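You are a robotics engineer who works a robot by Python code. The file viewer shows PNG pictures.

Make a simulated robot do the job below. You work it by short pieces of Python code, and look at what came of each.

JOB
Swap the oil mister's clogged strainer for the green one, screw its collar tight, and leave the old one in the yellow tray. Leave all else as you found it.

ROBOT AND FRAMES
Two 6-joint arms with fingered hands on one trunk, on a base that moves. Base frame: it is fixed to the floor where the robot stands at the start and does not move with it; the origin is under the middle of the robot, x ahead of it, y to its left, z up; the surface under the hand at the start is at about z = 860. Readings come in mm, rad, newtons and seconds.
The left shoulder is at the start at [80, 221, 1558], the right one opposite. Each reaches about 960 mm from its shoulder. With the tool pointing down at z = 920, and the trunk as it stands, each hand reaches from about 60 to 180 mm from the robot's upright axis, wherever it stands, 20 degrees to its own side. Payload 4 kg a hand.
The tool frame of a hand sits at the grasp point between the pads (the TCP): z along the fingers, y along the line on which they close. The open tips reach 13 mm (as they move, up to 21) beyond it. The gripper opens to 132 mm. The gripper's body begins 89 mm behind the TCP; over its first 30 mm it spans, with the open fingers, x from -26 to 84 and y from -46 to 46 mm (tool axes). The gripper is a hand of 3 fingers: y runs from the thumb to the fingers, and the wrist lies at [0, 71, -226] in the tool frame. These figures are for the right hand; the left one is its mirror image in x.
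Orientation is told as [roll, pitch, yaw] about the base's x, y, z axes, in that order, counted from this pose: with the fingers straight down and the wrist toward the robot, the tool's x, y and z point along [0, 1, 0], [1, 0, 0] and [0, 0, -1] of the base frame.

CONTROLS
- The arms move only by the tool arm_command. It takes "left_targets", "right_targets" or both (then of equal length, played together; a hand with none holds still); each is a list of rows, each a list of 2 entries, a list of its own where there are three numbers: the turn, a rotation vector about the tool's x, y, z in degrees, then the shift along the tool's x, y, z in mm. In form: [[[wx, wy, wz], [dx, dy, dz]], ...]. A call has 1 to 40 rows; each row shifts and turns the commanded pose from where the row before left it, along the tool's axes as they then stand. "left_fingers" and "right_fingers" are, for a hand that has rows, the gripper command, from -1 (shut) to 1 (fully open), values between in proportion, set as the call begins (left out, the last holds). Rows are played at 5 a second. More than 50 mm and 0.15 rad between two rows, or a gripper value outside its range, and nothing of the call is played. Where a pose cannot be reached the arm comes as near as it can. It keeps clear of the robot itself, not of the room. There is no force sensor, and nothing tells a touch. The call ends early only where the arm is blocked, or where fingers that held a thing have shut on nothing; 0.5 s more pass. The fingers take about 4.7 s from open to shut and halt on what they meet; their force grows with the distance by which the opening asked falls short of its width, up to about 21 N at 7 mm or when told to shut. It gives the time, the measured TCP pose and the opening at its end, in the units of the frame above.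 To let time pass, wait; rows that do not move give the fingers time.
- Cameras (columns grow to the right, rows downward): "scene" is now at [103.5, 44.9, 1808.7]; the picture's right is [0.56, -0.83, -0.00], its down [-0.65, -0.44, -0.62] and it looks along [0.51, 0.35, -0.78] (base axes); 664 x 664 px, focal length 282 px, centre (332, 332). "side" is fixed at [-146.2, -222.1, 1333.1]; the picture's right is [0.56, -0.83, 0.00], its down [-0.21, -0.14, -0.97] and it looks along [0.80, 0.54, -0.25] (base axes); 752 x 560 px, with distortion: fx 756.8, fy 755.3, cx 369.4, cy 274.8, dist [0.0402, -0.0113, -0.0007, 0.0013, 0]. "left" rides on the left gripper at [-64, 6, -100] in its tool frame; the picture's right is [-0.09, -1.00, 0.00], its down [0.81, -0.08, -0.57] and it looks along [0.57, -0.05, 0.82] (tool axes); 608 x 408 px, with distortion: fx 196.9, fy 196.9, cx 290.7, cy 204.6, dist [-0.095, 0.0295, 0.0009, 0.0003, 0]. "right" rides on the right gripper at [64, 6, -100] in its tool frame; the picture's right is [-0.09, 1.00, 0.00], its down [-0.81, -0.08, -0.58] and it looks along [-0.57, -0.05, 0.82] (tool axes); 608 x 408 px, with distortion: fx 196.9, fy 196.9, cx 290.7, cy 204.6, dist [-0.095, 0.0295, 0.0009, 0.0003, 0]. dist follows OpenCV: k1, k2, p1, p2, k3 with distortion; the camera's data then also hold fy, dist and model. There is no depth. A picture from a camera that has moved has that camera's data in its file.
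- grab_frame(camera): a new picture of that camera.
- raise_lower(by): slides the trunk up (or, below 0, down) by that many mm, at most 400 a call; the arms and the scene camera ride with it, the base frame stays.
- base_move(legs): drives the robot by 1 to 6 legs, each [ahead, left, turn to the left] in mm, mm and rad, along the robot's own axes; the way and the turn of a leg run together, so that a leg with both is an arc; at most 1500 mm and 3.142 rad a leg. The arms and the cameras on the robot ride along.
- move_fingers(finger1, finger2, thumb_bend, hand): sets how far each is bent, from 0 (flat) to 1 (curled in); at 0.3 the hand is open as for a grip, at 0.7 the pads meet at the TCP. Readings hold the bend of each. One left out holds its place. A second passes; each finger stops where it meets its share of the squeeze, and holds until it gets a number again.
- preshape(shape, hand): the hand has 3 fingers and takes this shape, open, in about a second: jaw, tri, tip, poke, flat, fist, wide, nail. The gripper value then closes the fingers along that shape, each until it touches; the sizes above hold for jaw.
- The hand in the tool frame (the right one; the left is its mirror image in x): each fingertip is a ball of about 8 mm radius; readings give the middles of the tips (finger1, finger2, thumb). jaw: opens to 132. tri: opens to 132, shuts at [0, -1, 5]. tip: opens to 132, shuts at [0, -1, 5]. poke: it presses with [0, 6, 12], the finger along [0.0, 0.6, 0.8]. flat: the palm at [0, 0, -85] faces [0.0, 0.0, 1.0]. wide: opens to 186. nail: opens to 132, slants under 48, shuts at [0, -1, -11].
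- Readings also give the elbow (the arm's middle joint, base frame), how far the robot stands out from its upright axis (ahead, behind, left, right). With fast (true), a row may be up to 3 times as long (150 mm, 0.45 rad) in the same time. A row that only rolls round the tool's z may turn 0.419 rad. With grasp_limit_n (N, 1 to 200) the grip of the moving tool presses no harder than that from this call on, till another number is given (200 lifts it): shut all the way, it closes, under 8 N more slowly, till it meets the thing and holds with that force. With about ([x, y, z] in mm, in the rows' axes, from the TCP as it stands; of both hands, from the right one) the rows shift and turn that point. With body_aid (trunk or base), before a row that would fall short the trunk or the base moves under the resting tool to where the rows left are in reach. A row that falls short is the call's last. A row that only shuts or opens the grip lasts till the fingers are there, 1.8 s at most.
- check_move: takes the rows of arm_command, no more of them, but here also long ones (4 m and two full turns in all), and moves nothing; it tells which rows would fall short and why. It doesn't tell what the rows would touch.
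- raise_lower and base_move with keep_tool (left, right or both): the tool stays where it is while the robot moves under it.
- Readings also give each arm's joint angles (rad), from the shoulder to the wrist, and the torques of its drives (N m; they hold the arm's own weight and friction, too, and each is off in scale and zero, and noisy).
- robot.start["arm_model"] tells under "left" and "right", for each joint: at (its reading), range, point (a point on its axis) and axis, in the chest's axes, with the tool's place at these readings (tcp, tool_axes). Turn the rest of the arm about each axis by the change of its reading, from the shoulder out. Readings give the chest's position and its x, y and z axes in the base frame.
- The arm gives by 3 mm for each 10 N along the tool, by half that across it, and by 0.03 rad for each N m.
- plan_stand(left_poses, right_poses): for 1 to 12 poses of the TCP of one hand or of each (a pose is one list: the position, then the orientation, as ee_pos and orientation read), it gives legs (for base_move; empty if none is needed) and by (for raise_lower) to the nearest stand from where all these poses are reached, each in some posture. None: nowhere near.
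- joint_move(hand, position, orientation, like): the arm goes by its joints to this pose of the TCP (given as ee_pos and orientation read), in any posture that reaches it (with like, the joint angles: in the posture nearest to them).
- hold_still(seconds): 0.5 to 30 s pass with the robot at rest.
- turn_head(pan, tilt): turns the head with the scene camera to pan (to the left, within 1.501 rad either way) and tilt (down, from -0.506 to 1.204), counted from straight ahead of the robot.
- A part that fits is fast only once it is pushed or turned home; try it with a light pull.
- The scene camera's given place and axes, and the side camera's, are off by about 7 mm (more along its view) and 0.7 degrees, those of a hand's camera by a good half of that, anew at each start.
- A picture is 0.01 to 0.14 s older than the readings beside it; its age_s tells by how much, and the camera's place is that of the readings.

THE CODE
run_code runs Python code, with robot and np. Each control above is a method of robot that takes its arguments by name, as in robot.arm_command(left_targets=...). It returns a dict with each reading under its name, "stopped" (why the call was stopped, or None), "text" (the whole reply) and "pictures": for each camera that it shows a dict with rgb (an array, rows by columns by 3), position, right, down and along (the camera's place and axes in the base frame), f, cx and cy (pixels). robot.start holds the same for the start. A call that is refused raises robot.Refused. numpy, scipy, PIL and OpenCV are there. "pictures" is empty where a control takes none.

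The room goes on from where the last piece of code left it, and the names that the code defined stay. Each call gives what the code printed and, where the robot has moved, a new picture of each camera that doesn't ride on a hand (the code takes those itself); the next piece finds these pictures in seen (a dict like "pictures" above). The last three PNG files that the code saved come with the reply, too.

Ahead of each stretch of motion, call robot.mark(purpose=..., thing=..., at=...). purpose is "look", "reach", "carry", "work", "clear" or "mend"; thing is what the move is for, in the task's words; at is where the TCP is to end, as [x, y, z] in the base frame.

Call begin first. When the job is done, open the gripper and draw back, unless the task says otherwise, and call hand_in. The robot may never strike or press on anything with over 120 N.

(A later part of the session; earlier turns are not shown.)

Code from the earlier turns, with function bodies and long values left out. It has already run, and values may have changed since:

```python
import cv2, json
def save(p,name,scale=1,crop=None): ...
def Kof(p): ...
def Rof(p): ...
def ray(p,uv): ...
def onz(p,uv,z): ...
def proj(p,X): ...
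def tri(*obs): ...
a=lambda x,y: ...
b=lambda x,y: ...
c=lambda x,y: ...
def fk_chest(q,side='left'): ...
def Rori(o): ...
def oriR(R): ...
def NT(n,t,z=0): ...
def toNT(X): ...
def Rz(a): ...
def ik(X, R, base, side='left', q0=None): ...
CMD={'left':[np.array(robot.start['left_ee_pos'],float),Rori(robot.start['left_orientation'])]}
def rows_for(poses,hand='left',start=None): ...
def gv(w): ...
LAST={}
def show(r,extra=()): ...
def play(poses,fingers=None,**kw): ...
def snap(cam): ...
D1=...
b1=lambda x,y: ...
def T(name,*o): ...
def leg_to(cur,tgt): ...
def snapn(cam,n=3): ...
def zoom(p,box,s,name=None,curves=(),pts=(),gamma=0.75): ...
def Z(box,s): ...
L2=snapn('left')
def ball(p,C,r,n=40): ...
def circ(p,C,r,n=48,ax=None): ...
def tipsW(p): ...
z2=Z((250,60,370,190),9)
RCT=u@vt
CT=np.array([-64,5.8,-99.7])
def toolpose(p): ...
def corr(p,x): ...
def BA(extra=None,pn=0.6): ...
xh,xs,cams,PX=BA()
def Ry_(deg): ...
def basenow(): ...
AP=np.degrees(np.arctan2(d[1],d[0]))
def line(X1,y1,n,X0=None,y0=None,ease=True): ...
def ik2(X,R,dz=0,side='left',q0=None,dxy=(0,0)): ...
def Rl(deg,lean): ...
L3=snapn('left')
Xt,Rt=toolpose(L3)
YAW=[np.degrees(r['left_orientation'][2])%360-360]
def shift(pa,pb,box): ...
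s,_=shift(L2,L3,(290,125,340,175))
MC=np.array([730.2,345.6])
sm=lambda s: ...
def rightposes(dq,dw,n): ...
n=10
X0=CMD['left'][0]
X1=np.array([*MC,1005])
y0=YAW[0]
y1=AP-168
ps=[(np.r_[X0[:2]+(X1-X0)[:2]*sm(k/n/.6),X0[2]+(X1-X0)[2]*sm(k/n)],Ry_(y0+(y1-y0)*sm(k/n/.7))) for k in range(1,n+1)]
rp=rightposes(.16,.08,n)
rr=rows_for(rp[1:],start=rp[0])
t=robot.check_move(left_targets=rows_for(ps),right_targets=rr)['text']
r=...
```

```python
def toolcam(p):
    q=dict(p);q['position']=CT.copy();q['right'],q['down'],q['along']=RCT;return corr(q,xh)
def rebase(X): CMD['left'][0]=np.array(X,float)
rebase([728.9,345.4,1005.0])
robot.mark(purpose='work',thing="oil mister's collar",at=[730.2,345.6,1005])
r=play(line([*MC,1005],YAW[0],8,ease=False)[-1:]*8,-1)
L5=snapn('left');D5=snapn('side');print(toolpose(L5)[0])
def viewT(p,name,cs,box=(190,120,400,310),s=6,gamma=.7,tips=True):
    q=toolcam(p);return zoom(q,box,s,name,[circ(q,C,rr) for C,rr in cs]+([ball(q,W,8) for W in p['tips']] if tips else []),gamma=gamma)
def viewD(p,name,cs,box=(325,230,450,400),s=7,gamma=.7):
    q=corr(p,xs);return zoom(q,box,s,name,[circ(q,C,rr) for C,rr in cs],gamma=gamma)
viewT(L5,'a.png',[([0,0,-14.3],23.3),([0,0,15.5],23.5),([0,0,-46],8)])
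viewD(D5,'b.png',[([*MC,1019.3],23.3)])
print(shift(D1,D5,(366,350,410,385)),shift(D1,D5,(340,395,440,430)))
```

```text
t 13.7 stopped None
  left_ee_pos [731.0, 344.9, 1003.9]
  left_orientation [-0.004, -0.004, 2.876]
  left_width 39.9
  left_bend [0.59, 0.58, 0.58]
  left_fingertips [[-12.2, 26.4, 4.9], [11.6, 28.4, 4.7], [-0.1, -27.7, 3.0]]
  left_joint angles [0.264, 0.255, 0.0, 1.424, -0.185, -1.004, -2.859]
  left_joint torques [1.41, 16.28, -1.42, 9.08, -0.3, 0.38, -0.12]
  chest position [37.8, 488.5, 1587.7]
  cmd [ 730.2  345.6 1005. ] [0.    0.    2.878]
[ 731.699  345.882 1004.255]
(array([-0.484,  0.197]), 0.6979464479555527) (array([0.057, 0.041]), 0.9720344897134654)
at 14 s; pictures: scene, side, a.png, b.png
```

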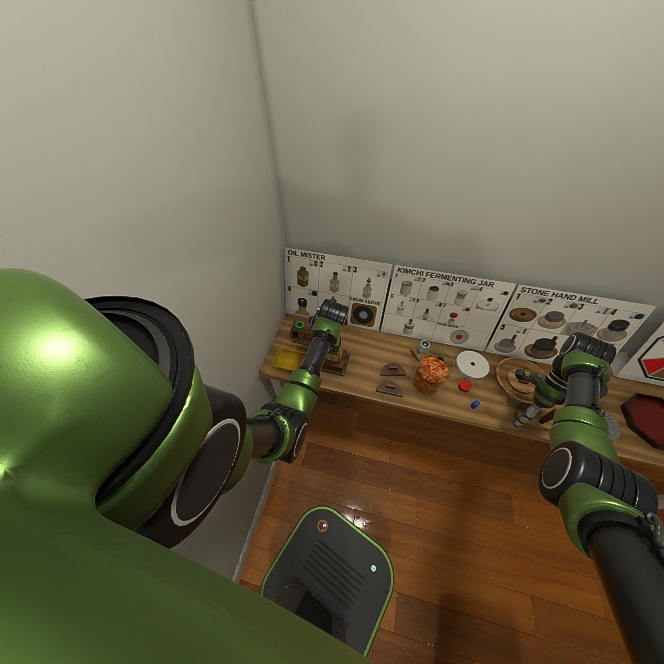

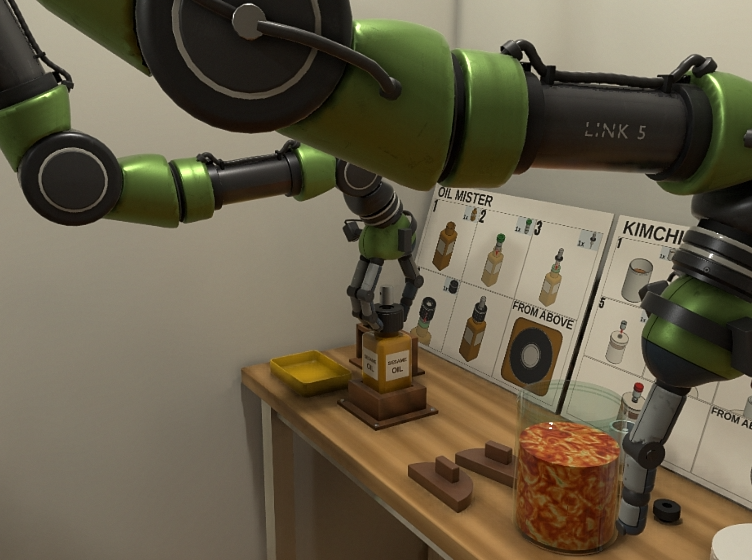

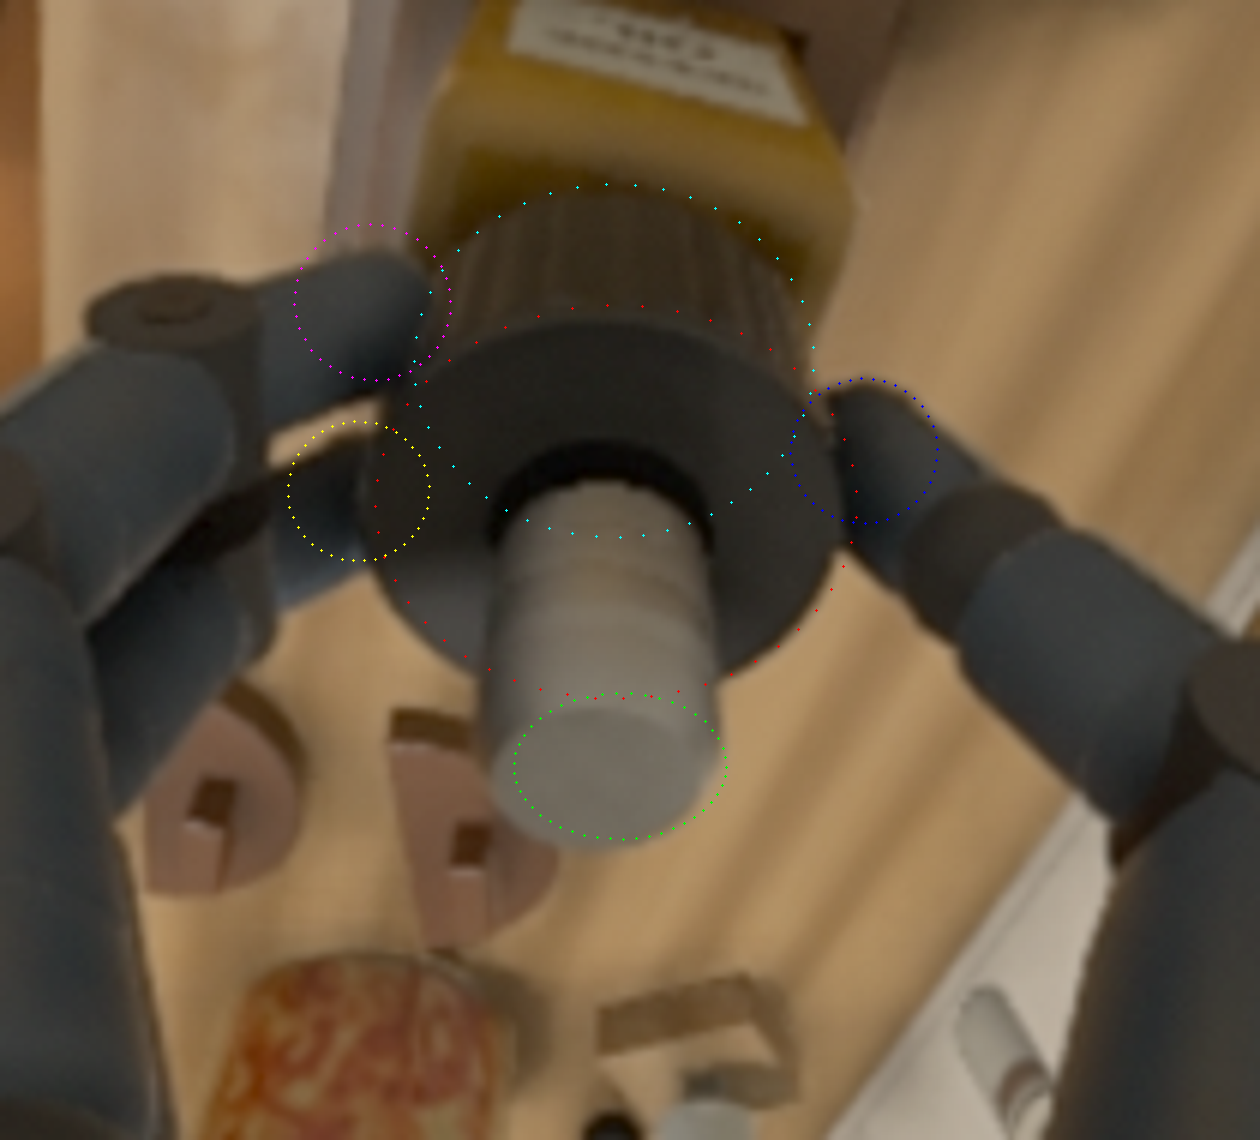

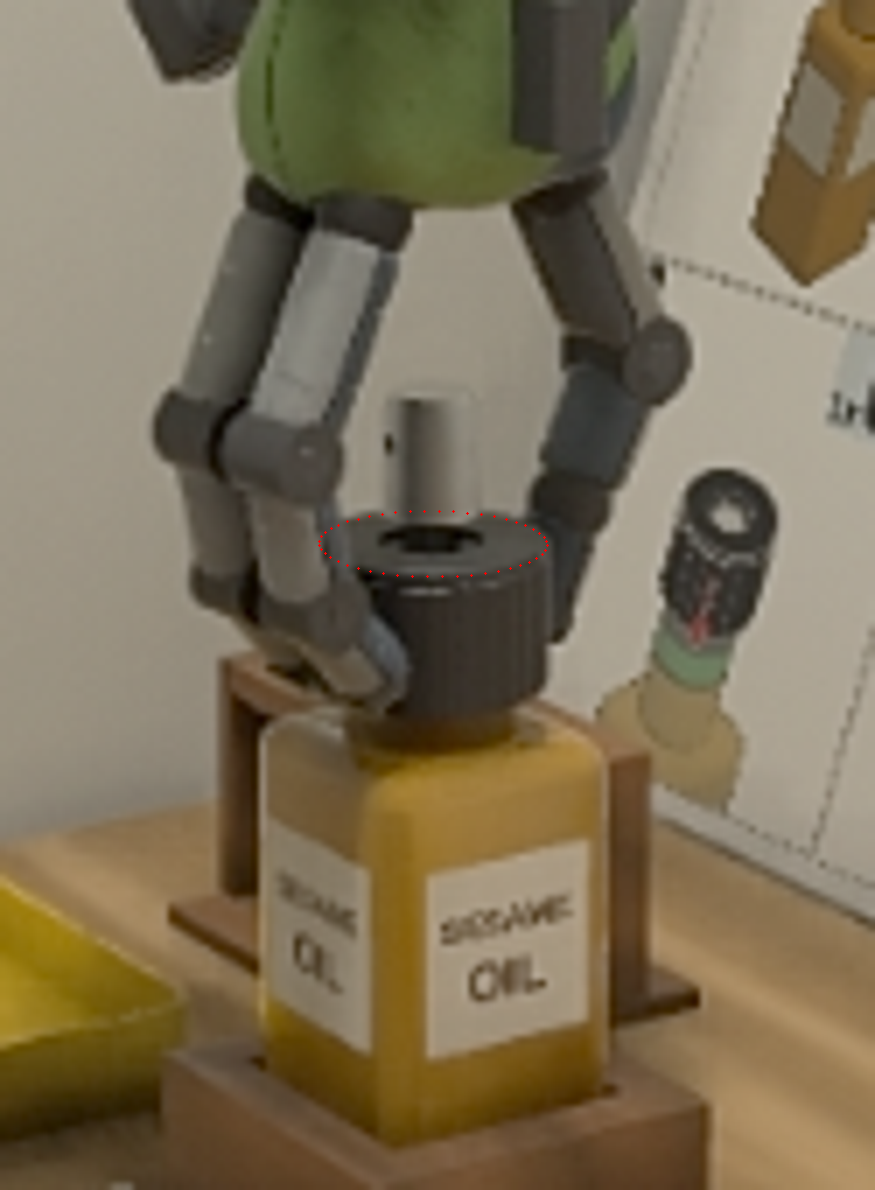

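```python
def screw(y1,dz,off,step=8.4,drift=(0,0)):
    X0,R0_=CMD['left'];off=np.array([*off,0.]);Cw=X0+R0_@off;y0=YAW[0];n=int(np.ceil(abs(y1-y0)/step));out=[]
    for k in range(1,n+1):
        R=Ry_(y0+(y1-y0)*k/n);out.append((Cw-R@off+np.array([*drift,dz])*k/n,R))
    return out
def go(ps,y1=None,fingers=None,**kw):
    t=robot.check_move(left_targets=rows_for(ps))['text']
    if not t.startswith('every'): print(t);raise RuntimeError('not in reach')
    r=play(ps,fingers,**kw)
    if y1 is not None: YAW[0]=y1
    return r
robot.mark(purpose='work',thing="oil mister's collar",at=[730.2,345.6,1006])
r=go(screw(AP-68,1.0,(1.2,1.3)),AP-68)
L6=snapn('left');D6=snapn('side');print(toolpose(L6)[0])
viewT(L6,'a.png',[([1.2,1.5,-14.3],23.3),([1.2,1.5,15.5],23.5),([1.2,1.5,-46],8)])
viewD(D6,'b.png',[([*MC,1019.3],23.3)]);save(L6,'c.png',2)
```

```text
t 17.1 stopped None
  left_ee_pos [728.3, 345.4, 1006.6]
  left_orientation [0.003, -0.003, -1.664]
  left_width 39.3
  left_bend [0.59, 0.58, 0.58]
  left_fingertips [[-12.2, 26.4, 4.9], [11.6, 28.4, 4.7], [-0.1, -27.7, 3.0]]
  left_joint angles [0.18, 0.55, 0.0, 0.977, -0.625, -1.838, -1.148]
  left_joint torques [2.01, 20.81, -0.93, 8.07, -0.83, -0.59, -0.2]
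  chest position [38.0, 487.1, 1586.2]
  cmd [ 727.6  346.2 1006. ] [ 0.    0.   -1.66]
[ 727.952  346.225 1006.656]
at 17 s; pictures: scene, side, a.png, b.png, c.png
```

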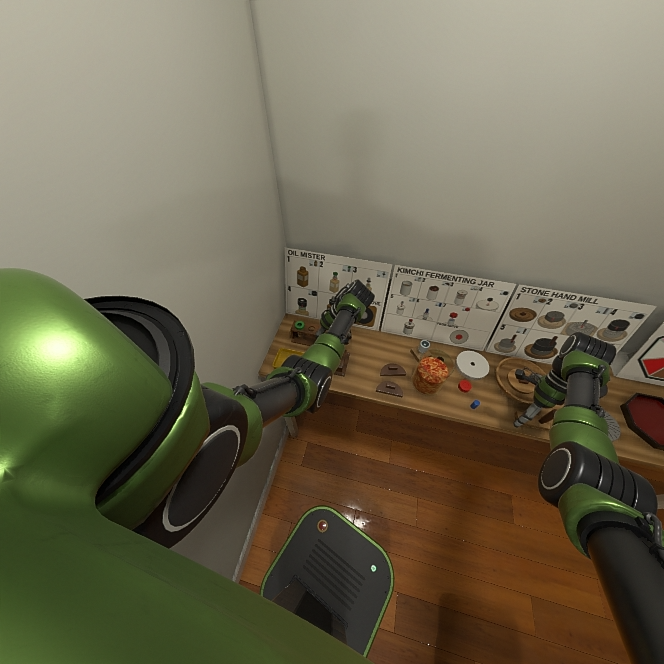

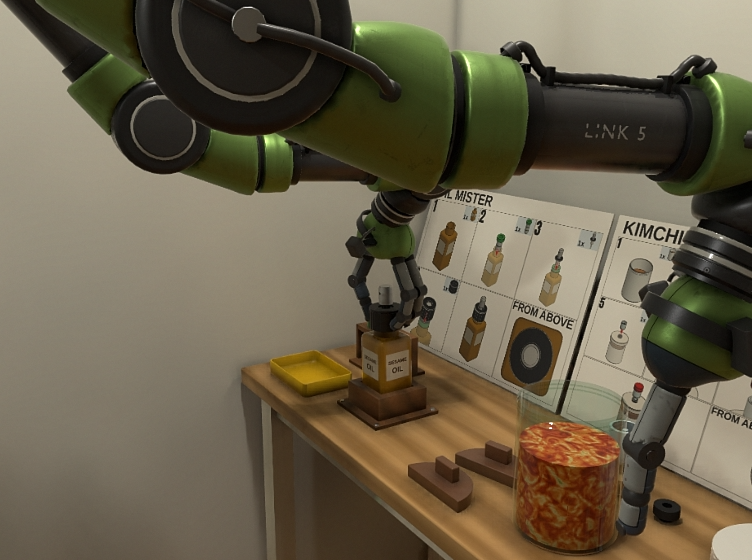

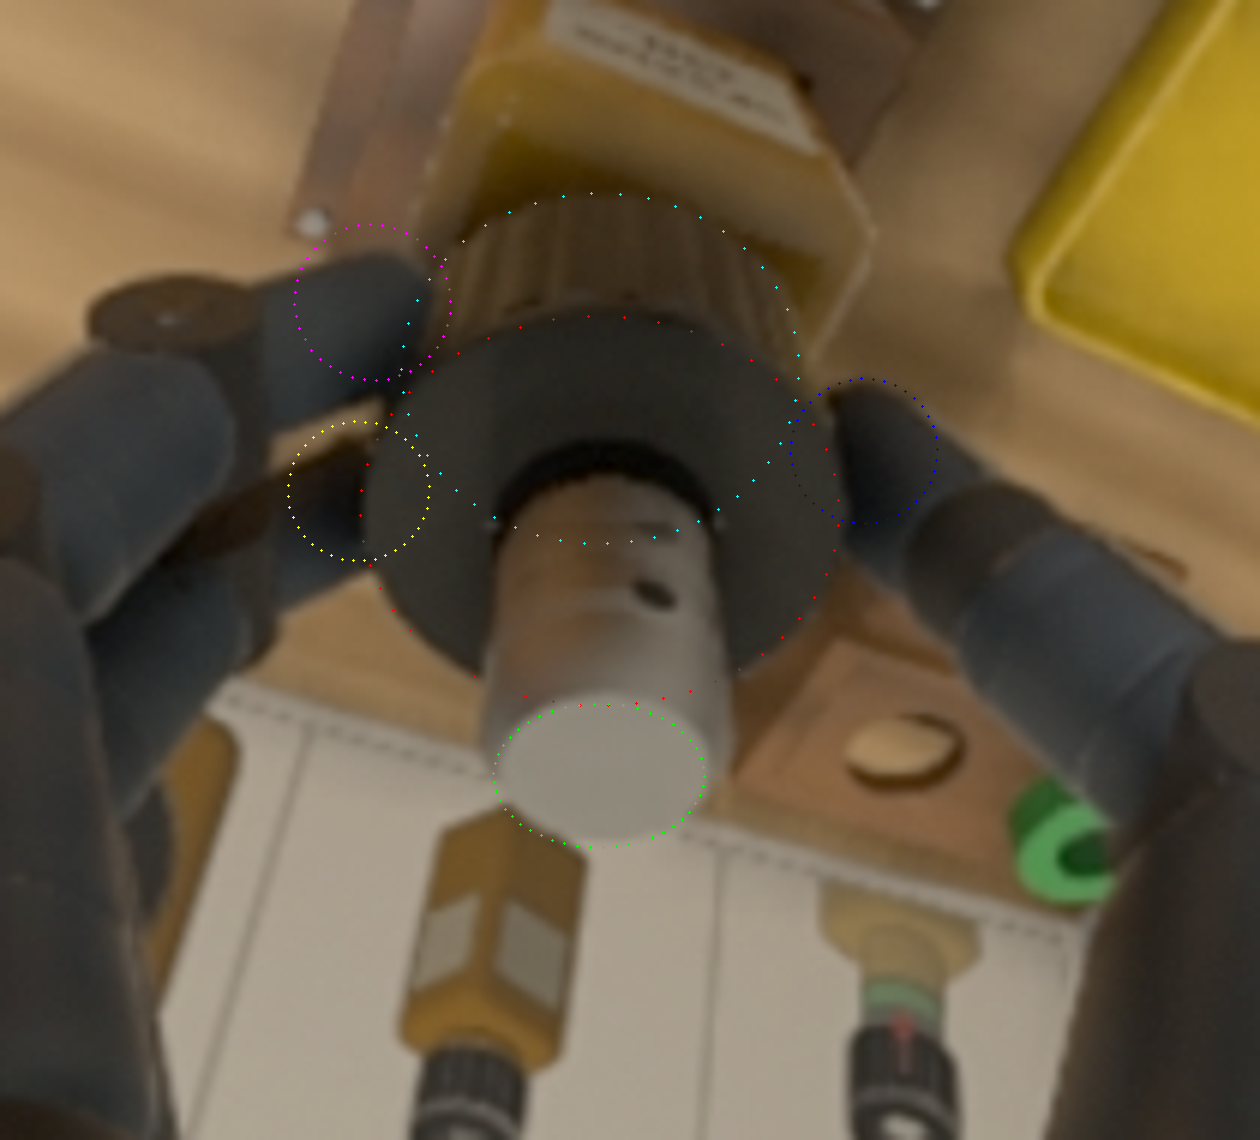

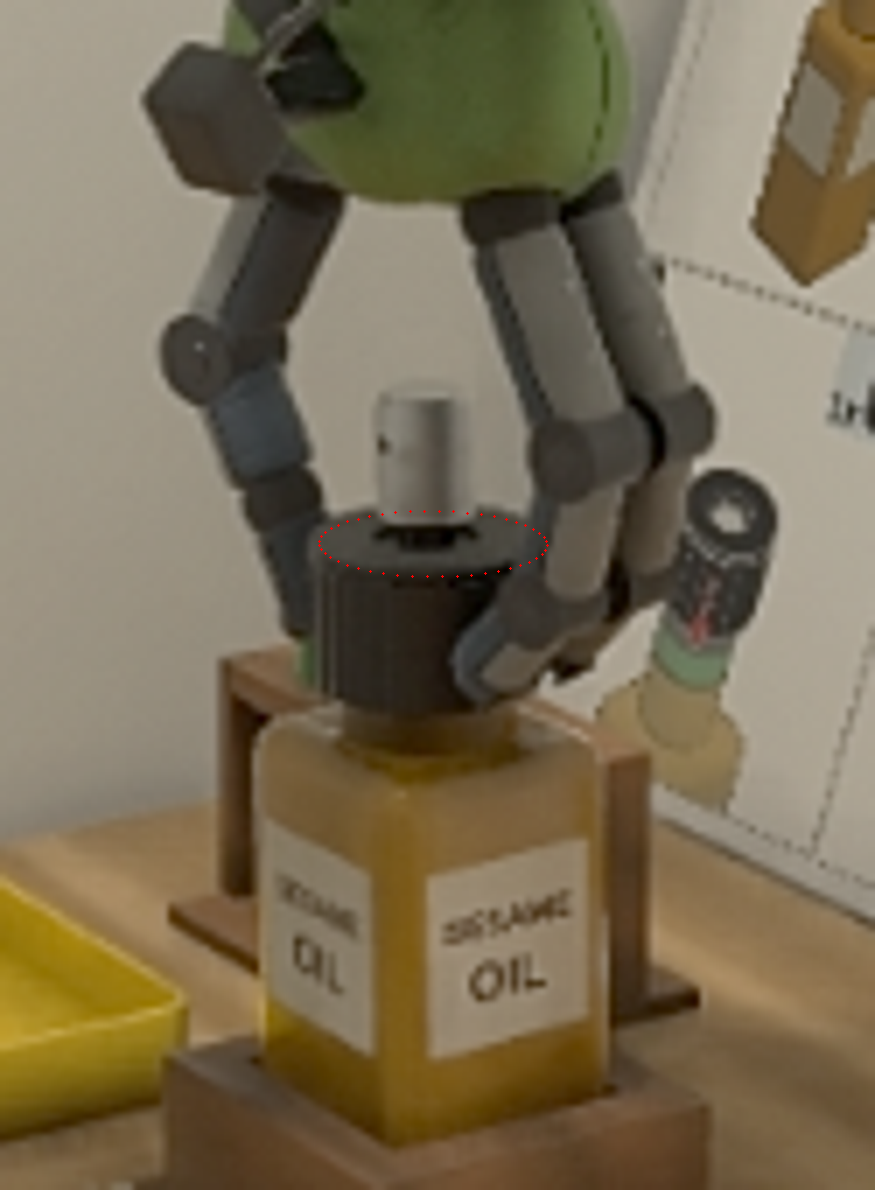

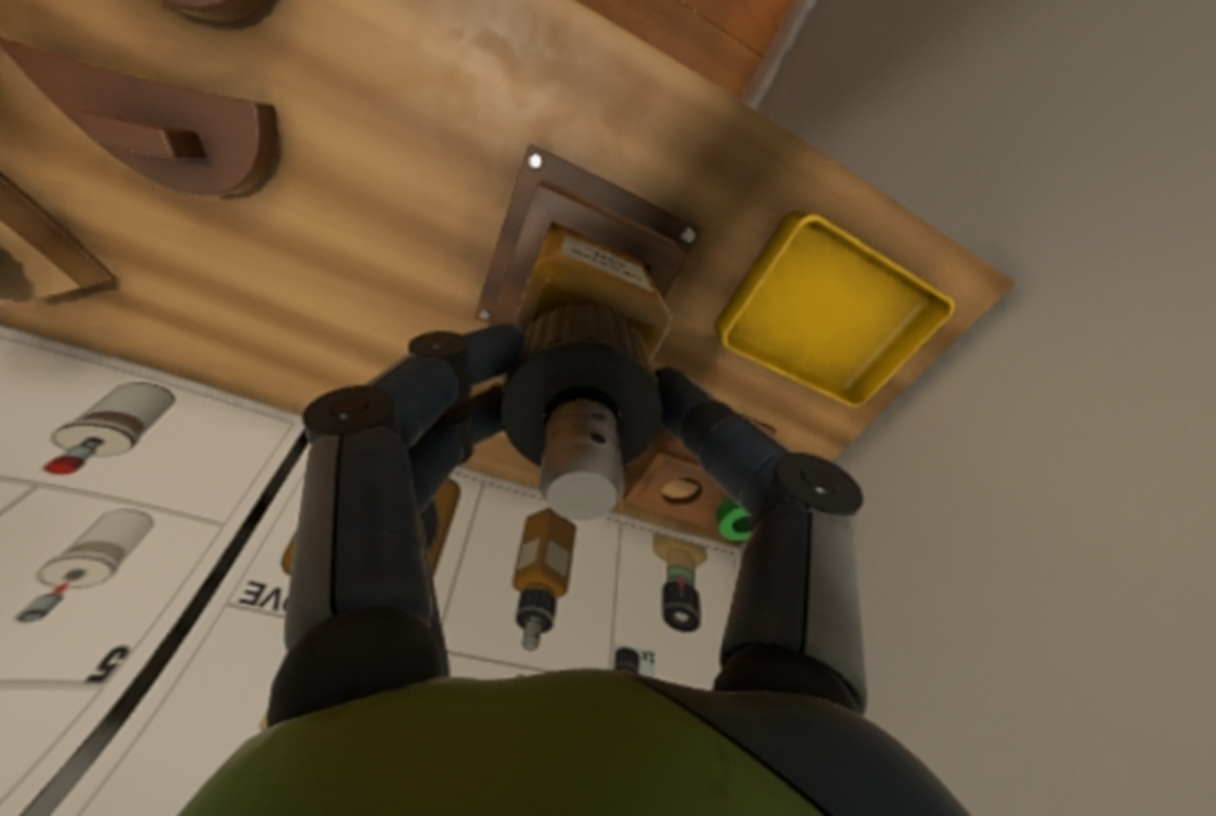

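```python
ps=screw(AP+168,2.0,(0.8,1.0),drift=(0.9,-0.6))
print(ps[0][0],ps[8][0],ps[-1][0])
r=go(ps,AP+168)
L7=snapn('left');D7=snapn('side');print(toolpose(L7)[0])
viewT(L7,'a.png',[([1.2,1.5,-14.3],23.3),([1.2,1.5,15.5],23.5),([1.2,1.5,-46],8)])
viewD(D7,'b.png',[([*MC,1019.3],23.3)]);save(L7,'c.png',2)
```

```text
[ 727.44   346.05  1006.069] [ 727.314  344.558 1006.621] [ 730.441  344.505 1008.   ]
left hand would fall short: row 5, 7 (row 5: joint 5 at its end (1 is at the shoulder); short by 2.0 mm and 0.087 rad; another posture of the arm reaches the last pose; with body_aid the robot looks for a place from which the rows are in reach)
left fingertips at the last pose, as now bent (base frame): [[718.0, 370.0, 1004.0], [702.0, 352.0, 1004.0], [753.0, 326.0, 1006.0]]
Traceback (most recent call last):
  File "code20", line 4, in <module>
    r=go(ps,AP+168)
  File "code19", line 9, in go
    if not t.startswith('every'): print(t);raise RuntimeError('not in reach')
                                           ^^^^^^^^^^^^^^^^^^^^^^^^^^^^^^^^^^
RuntimeError: not in reach
at 17 s; pictures: scene, side
```

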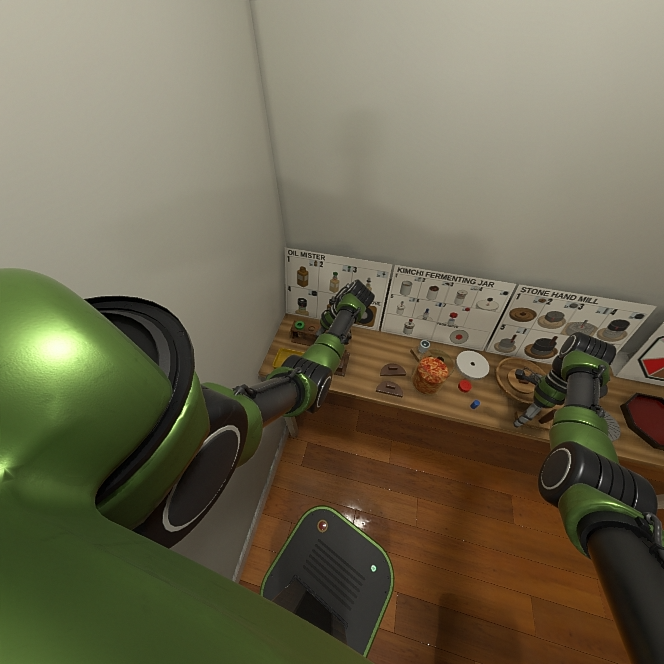

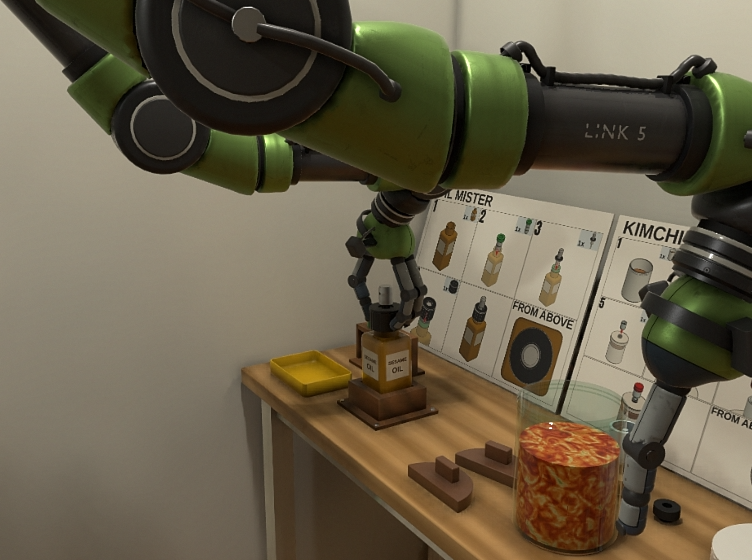

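```python
def screw(y1,dz,off,step=8.3,drift=(0,0),lean=0.8):
    X0,R0_=CMD['left'];off=np.array([*off,0.]);Cw=X0+R0_@off;y0=YAW[0];n=int(np.ceil(abs(y1-y0)/step));out=[]
    for k in range(1,n+1):
        y=y0+(y1-y0)*k/n;R=Rl(y,lean*sm((66-abs(y-AP))/36));out.append((Cw-R@off+np.array([*(np.array(drift)*min(1,k/3)),dz*k/n]),R))
    return out
ps=screw(AP+168,2.0,(0.8,1.0),drift=(1.2,-0.8))
for X,R in ps[2:14:2]: print(ik2(X,R))
r=go(ps,AP+168)
L7=snapn('left');D7=snapn('side');print(toolpose(L7)[0])
viewT(L7,'a.png',[([1.2,1.5,-14.3],23.3),([1.2,1.5,15.5],23.5),([1.2,1.5,-46],8)])
viewD(D7,'b.png',[([*MC,1019.3],23.3)]);save(L7,'c.png',2)
```

```text
(array([ 0.209,  0.684,  0.   ,  0.739, -0.457, -1.971, -0.735]), np.float64(2.571981780067329e-13), np.float64(0.03613485553982132))
(array([ 0.237,  0.75 ,  0.   ,  0.616, -0.299, -2.016, -0.456]), np.float64(5.033495627021472e-13), np.float64(-0.009194008882024374))
(array([ 0.269,  0.793,  0.   ,  0.536, -0.121, -2.031, -0.18 ]), np.float64(2.1202502300239034e-11), np.float64(-0.023836643347991515))
(array([ 0.303,  0.801,  0.   ,  0.521,  0.061, -2.031,  0.092]), np.float64(2.791491416001425e-13), np.float64(-0.02414243648811043))
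(array([ 0.335,  0.77 ,  0.   ,  0.58 ,  0.241, -2.022,  0.365]), np.float64(1.4296744374175514e-12), np.float64(-0.015081566457995521))
(array([ 0.365,  0.712,  0.   ,  0.689,  0.408, -1.988,  0.643]), np.float64(2.806911382490657e-13), np.float64(0.01865046606599119))
t 23.5 stopped None
  left_ee_pos [732.8, 344.0, 1007.0]
  left_orientation [-0.004, -0.004, 2.414]
  left_width 39.9
  left_bend [0.59, 0.58, 0.58]
  left_fingertips [[-12.2, 26.4, 4.9], [12.8, 26.2, 5.4], [0.0, -28.1, 4.1]]
  left_joint angles [0.33, 0.26, 0.0, 1.424, 0.215, -1.016, 2.8]
  left_joint torques [1.3, 18.56, -1.05, 11.11, -0.01, 1.11, 0.05]
  chest position [38.8, 487.6, 1587.4]
  cmd [ 730.7  344.3 1008. ] [0.    0.    2.459]
[ 732.944  344.088 1007.67 ]
at 24 s; pictures: scene, side, a.png, b.png, c.png
```

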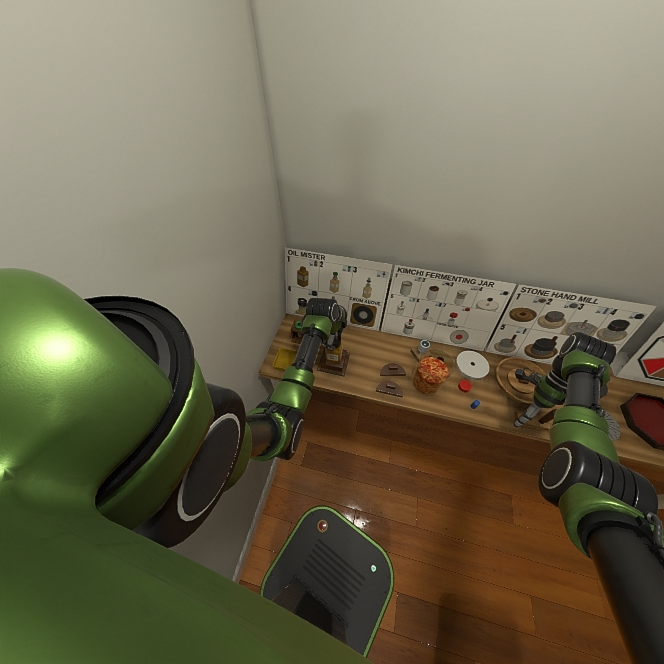

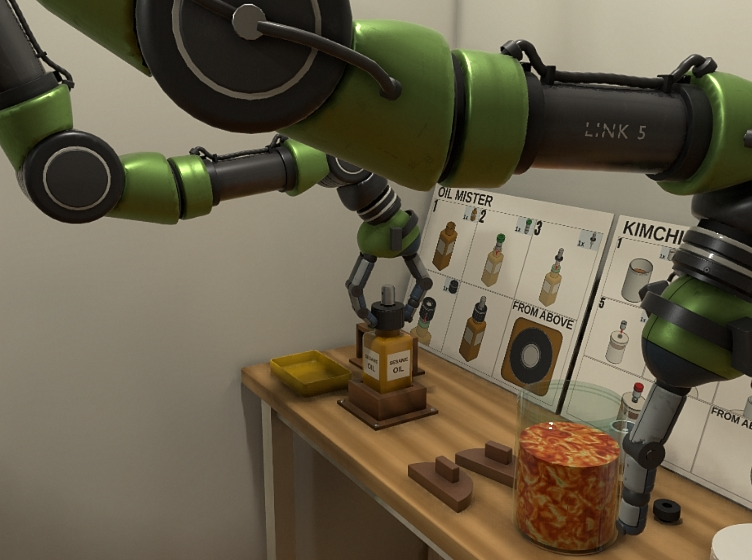

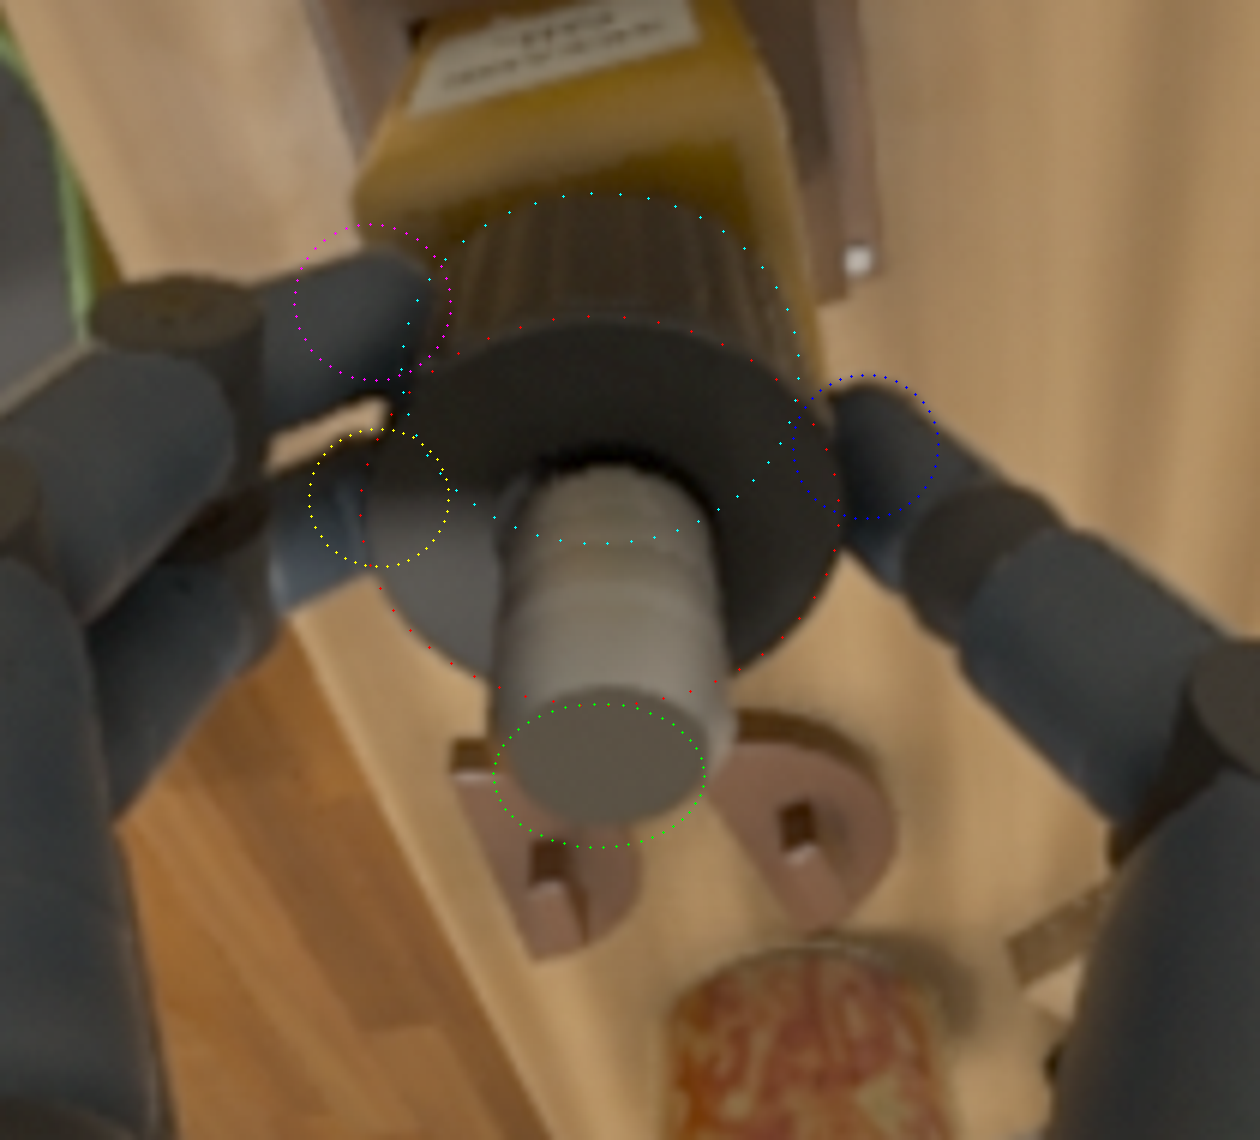

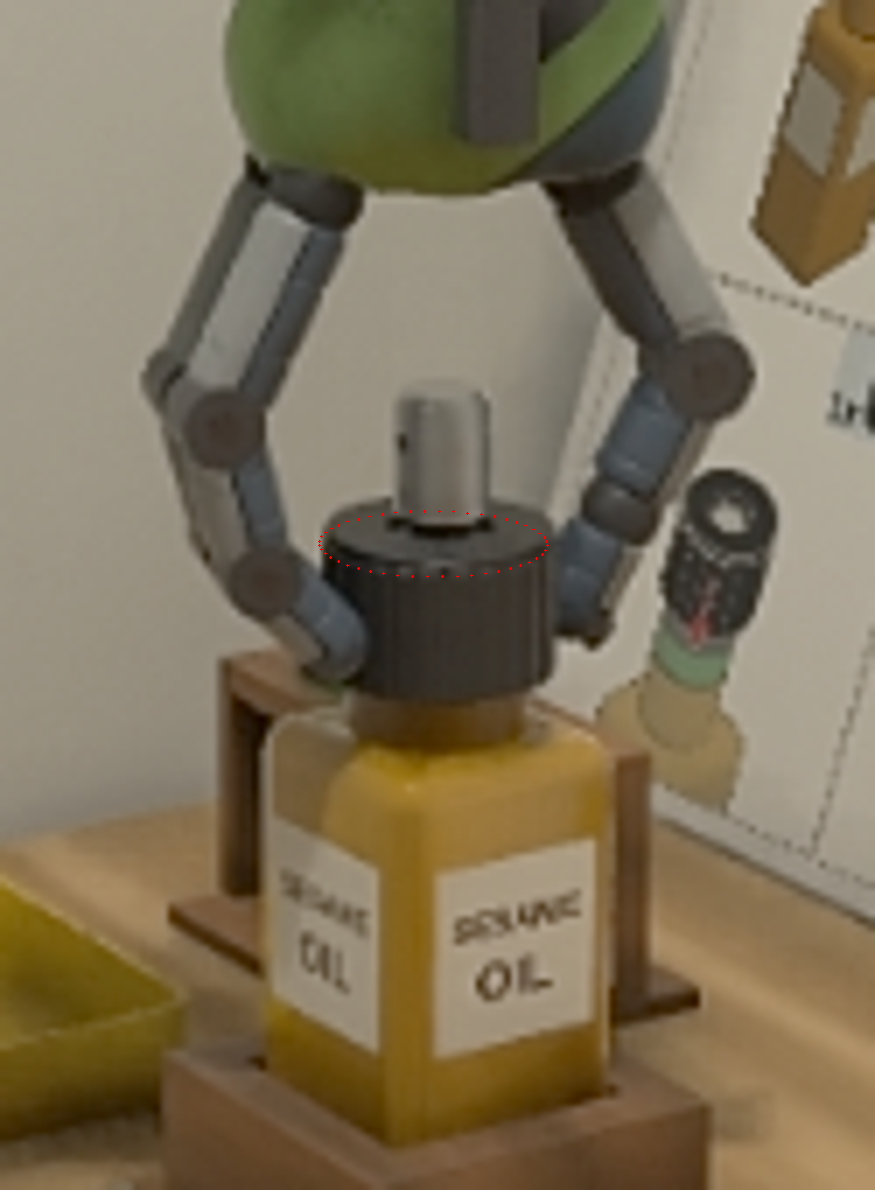

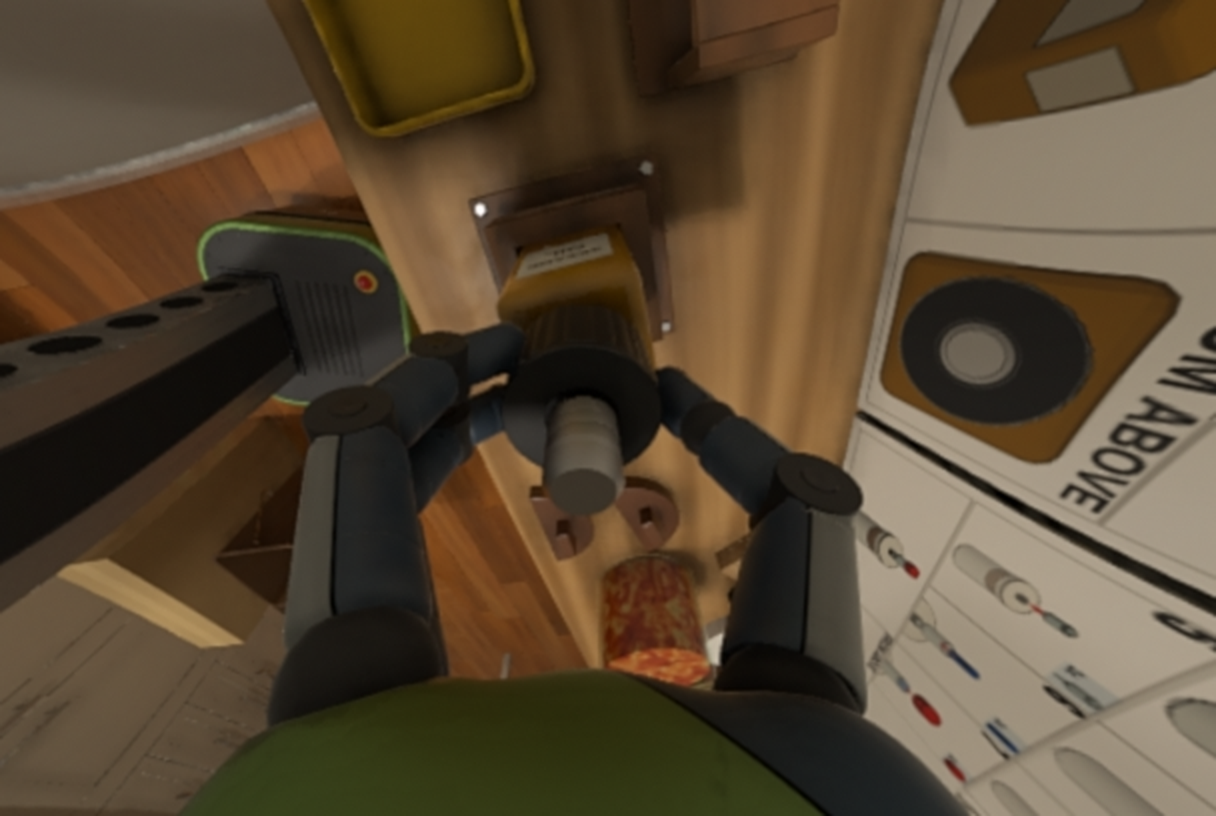

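```python
print(L7['ori'],oriR(toolpose(L7)[1]),L7['ee']);print(r['text'][-400:])
def resync(p):
    Xt,Rt=toolpose(p);y=np.degrees((oriR(Rt)[2]+p['ori'][2])/2) if abs(oriR(Rt)[2]-p['ori'][2])<1 else np.degrees(p['ori'][2])
    YAW[0]=YAW[0]+((y-YAW[0]+180)%360-180);CMD['left']=[(Xt+p['ee'])/2,Ry_(YAW[0])]
resync(L7)
robot.mark(purpose='carry',thing="oil mister's collar",at=[731,345,1080])
r=go(line(CMD['left'][0]+[-1.2,0.7,6],YAW[0],3))
L8=snapn('left');D8=snapn('side');print(toolpose(L8)[0])
viewT(L8,'a.png',[([1.2,1.5,-14.3],23.3),([1.2,1.5,15.5],23.5),([1.2,1.5,-46],8)])
viewD(D8,'b.png',[([*MC,1019.3],23.3)]);print(shift(D7,D8,(366,350,410,385)))
```

```text
[-0.004, -0.004, 2.414] [-0.003 -0.002  2.41 ] [ 732.8  344.  1007. ]
8, -0.45, -0.05]
right_elbow: [155.5, 65.5, 1362.9]
left joints allow a turn about the tool's z of: [2.443, 0.0]
trunk travel left (down, up): [-839.0, 1.0]
robot x, y, heading: [32.7, 495.6, -0.764]
stands out: [792.0, 290.0, 468.0, 292.0]
chest position: [38.8, 487.6, 1587.4]
chest axes: [[0.7189, -0.6951, -0.0037], [0.6951, 0.7189, -0.0006], [0.0031, -0.0021, 1.0]]
head pan, tilt: [0.59, 0.899]
t 24.7 stopped None
  left_ee_pos [731.4, 344.8, 1014.8]
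  left_orientation [-0.004, -0.002, 2.414]
  left_width 39.9
  left_bend [0.59, 0.58, 0.58]
  left_fingertips [[-12.2, 26.4, 4.9], [12.8, 26.2, 5.4], [0.0, -28.1, 4.1]]
  left_joint angles [0.33, 0.253, 0.0, 1.452, 0.213, -1.035, 2.803]
  left_joint torques [0.53, 17.75, -1.2, 10.6, -0.05, 0.7, -0.05]
  chest position [39.0, 487.6, 1587.5]
  cmd [ 731.7  344.7 1013.3] [0.    0.    2.412]
[ 730.787  345.053 1014.223]
(array([-0.56 , -3.938]), 0.9792257672044522)
at 25 s; pictures: scene, side, a.png, b.png
```

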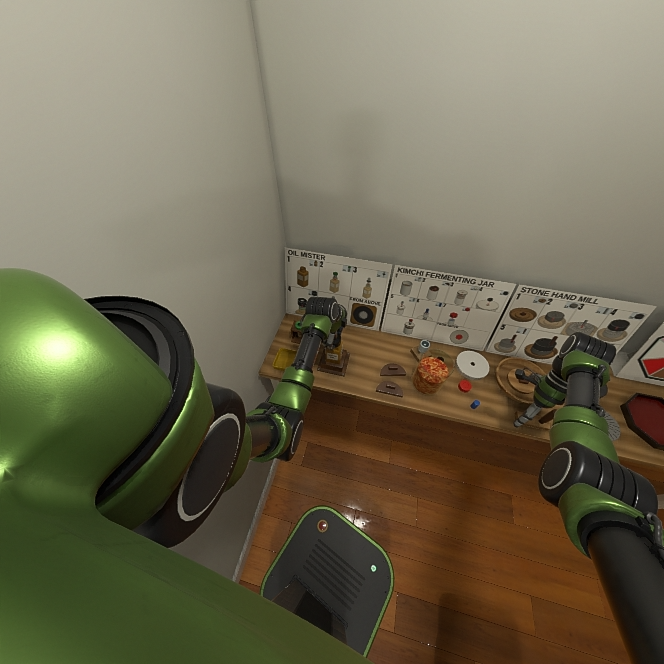

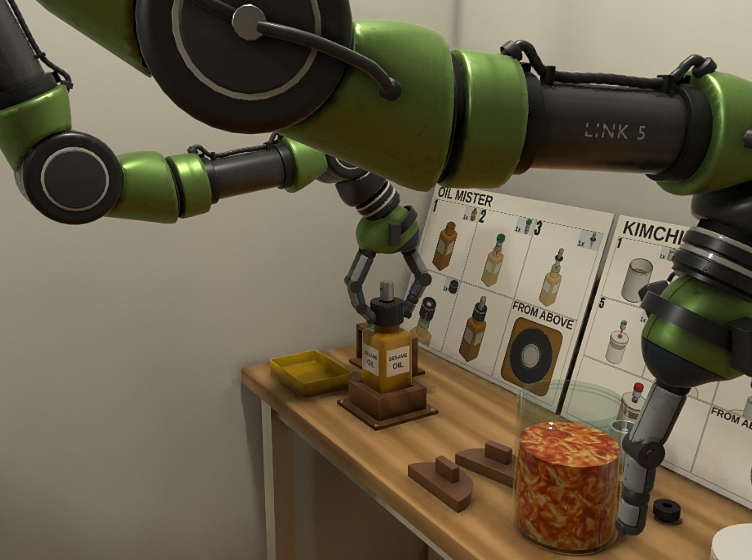

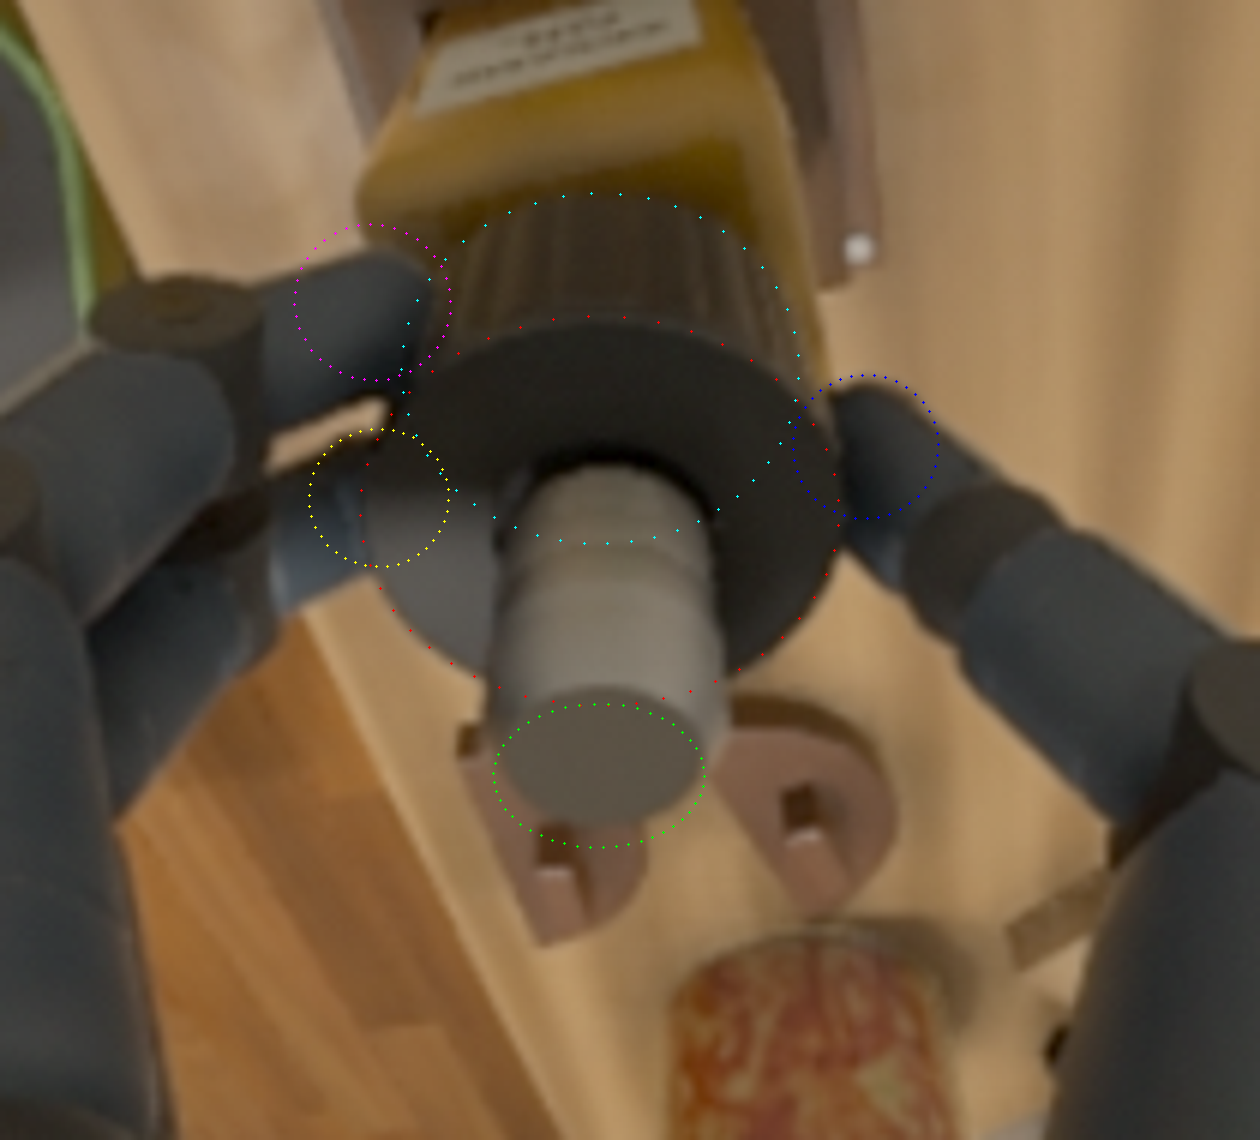

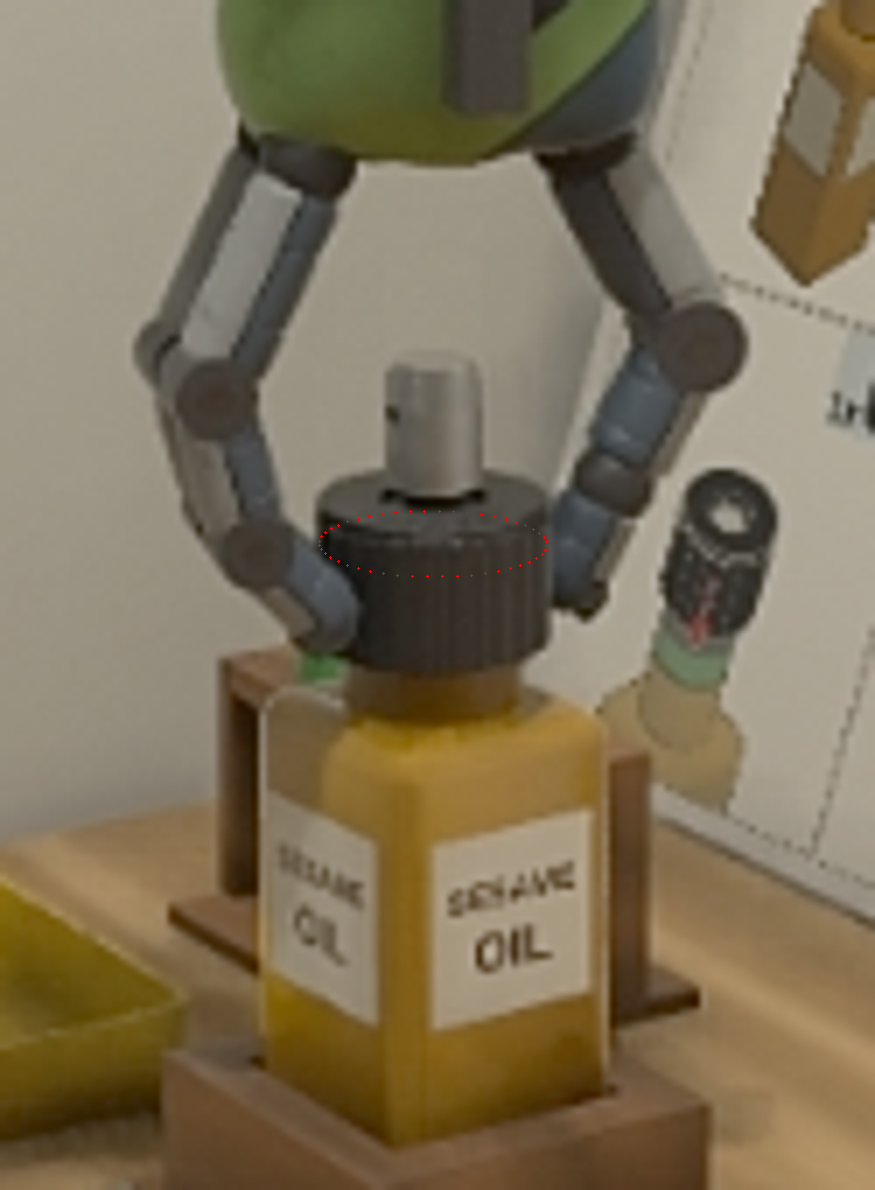

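```python
robot.mark(purpose='work',thing="oil mister's collar",at=[731,345,1007])
r=go(line(CMD['left'][0]+[-0.3,0.2,-6.3],YAW[0],3))
def grip(w,n=1,**kw):
    r=robot.arm_command(left_targets=[[[0,0,0],[0,0,0]]]*n,left_fingers=(gv(w) if w>0 else -1),**kw);show(r);return r
grip(60)
L9=snapn('left');D9=snapn('side');print(toolpose(L9)[0],shift(D7,D9,(366,350,410,385)))
resync(L9)
def back(y1,X1,step=21,bulge=(1.8,-0.9,-2.5)):
    X0=CMD['left'][0];y0=YAW[0];n=int(np.ceil(abs(y1-y0)/step));out=[]
    for k in range(1,n+1):
        y=y0+(y1-y0)*k/n;out.append((X0+(np.array(X1)-X0)*k/n+np.array(bulge)*sm((100-abs(y-AP))/60),Ry_(y)))
    return out
ps=back(AP-165,[730.2,345.5,1006])
print(robot.check_move(left_targets=rows_for(ps))['text'])
```

```text
t 26.1 stopped None
  left_ee_pos [731.4, 346.3, 1008.0]
  left_orientation [-0.006, 0.0, 2.411]
  left_width 39.9
  left_bend [0.59, 0.58, 0.58]
  left_fingertips [[-12.2, 26.4, 4.9], [12.8, 26.2, 5.4], [0.4, -27.9, 2.8]]
  left_joint angles [0.332, 0.251, 0.0, 1.438, 0.216, -1.018, 2.798]
  left_joint torques [1.7, 16.5, -1.07, 9.5, -0.02, 0.69, -0.06]
  chest position [38.7, 487.6, 1587.5]
  cmd [ 731.4  344.9 1007. ] [0.    0.    2.412]
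t 27.4 stopped None
  left_ee_pos [730.7, 344.3, 1007.7]
  left_orientation [-0.006, 0.0, 2.411]
  left_width 59.7
  left_bend [0.52, 0.52, 0.52]
  left_fingertips [[-12.6, 38.4, 4.6], [12.6, 37.0, 5.2], [-0.1, -38.5, 5.1]]
  left_joint angles [0.33, 0.253, 0.0, 1.433, 0.215, -1.016, 2.8]
  left_joint torques [1.55, 15.5, -1.2, 8.56, -0.13, 0.47, -0.1]
  chest position [37.9, 489.1, 1586.6]
[ 730.863  346.158 1006.803] (array([-0.19 ,  0.117]), 0.9903770761741837)
every row is in reach
left fingertips at the last pose, as now bent (base frame): [[696.0, 364.0, 1001.0], [692.0, 341.0, 1001.0], [769.0, 336.0, 1002.0]]
at 27 s; pictures: scene, side
```

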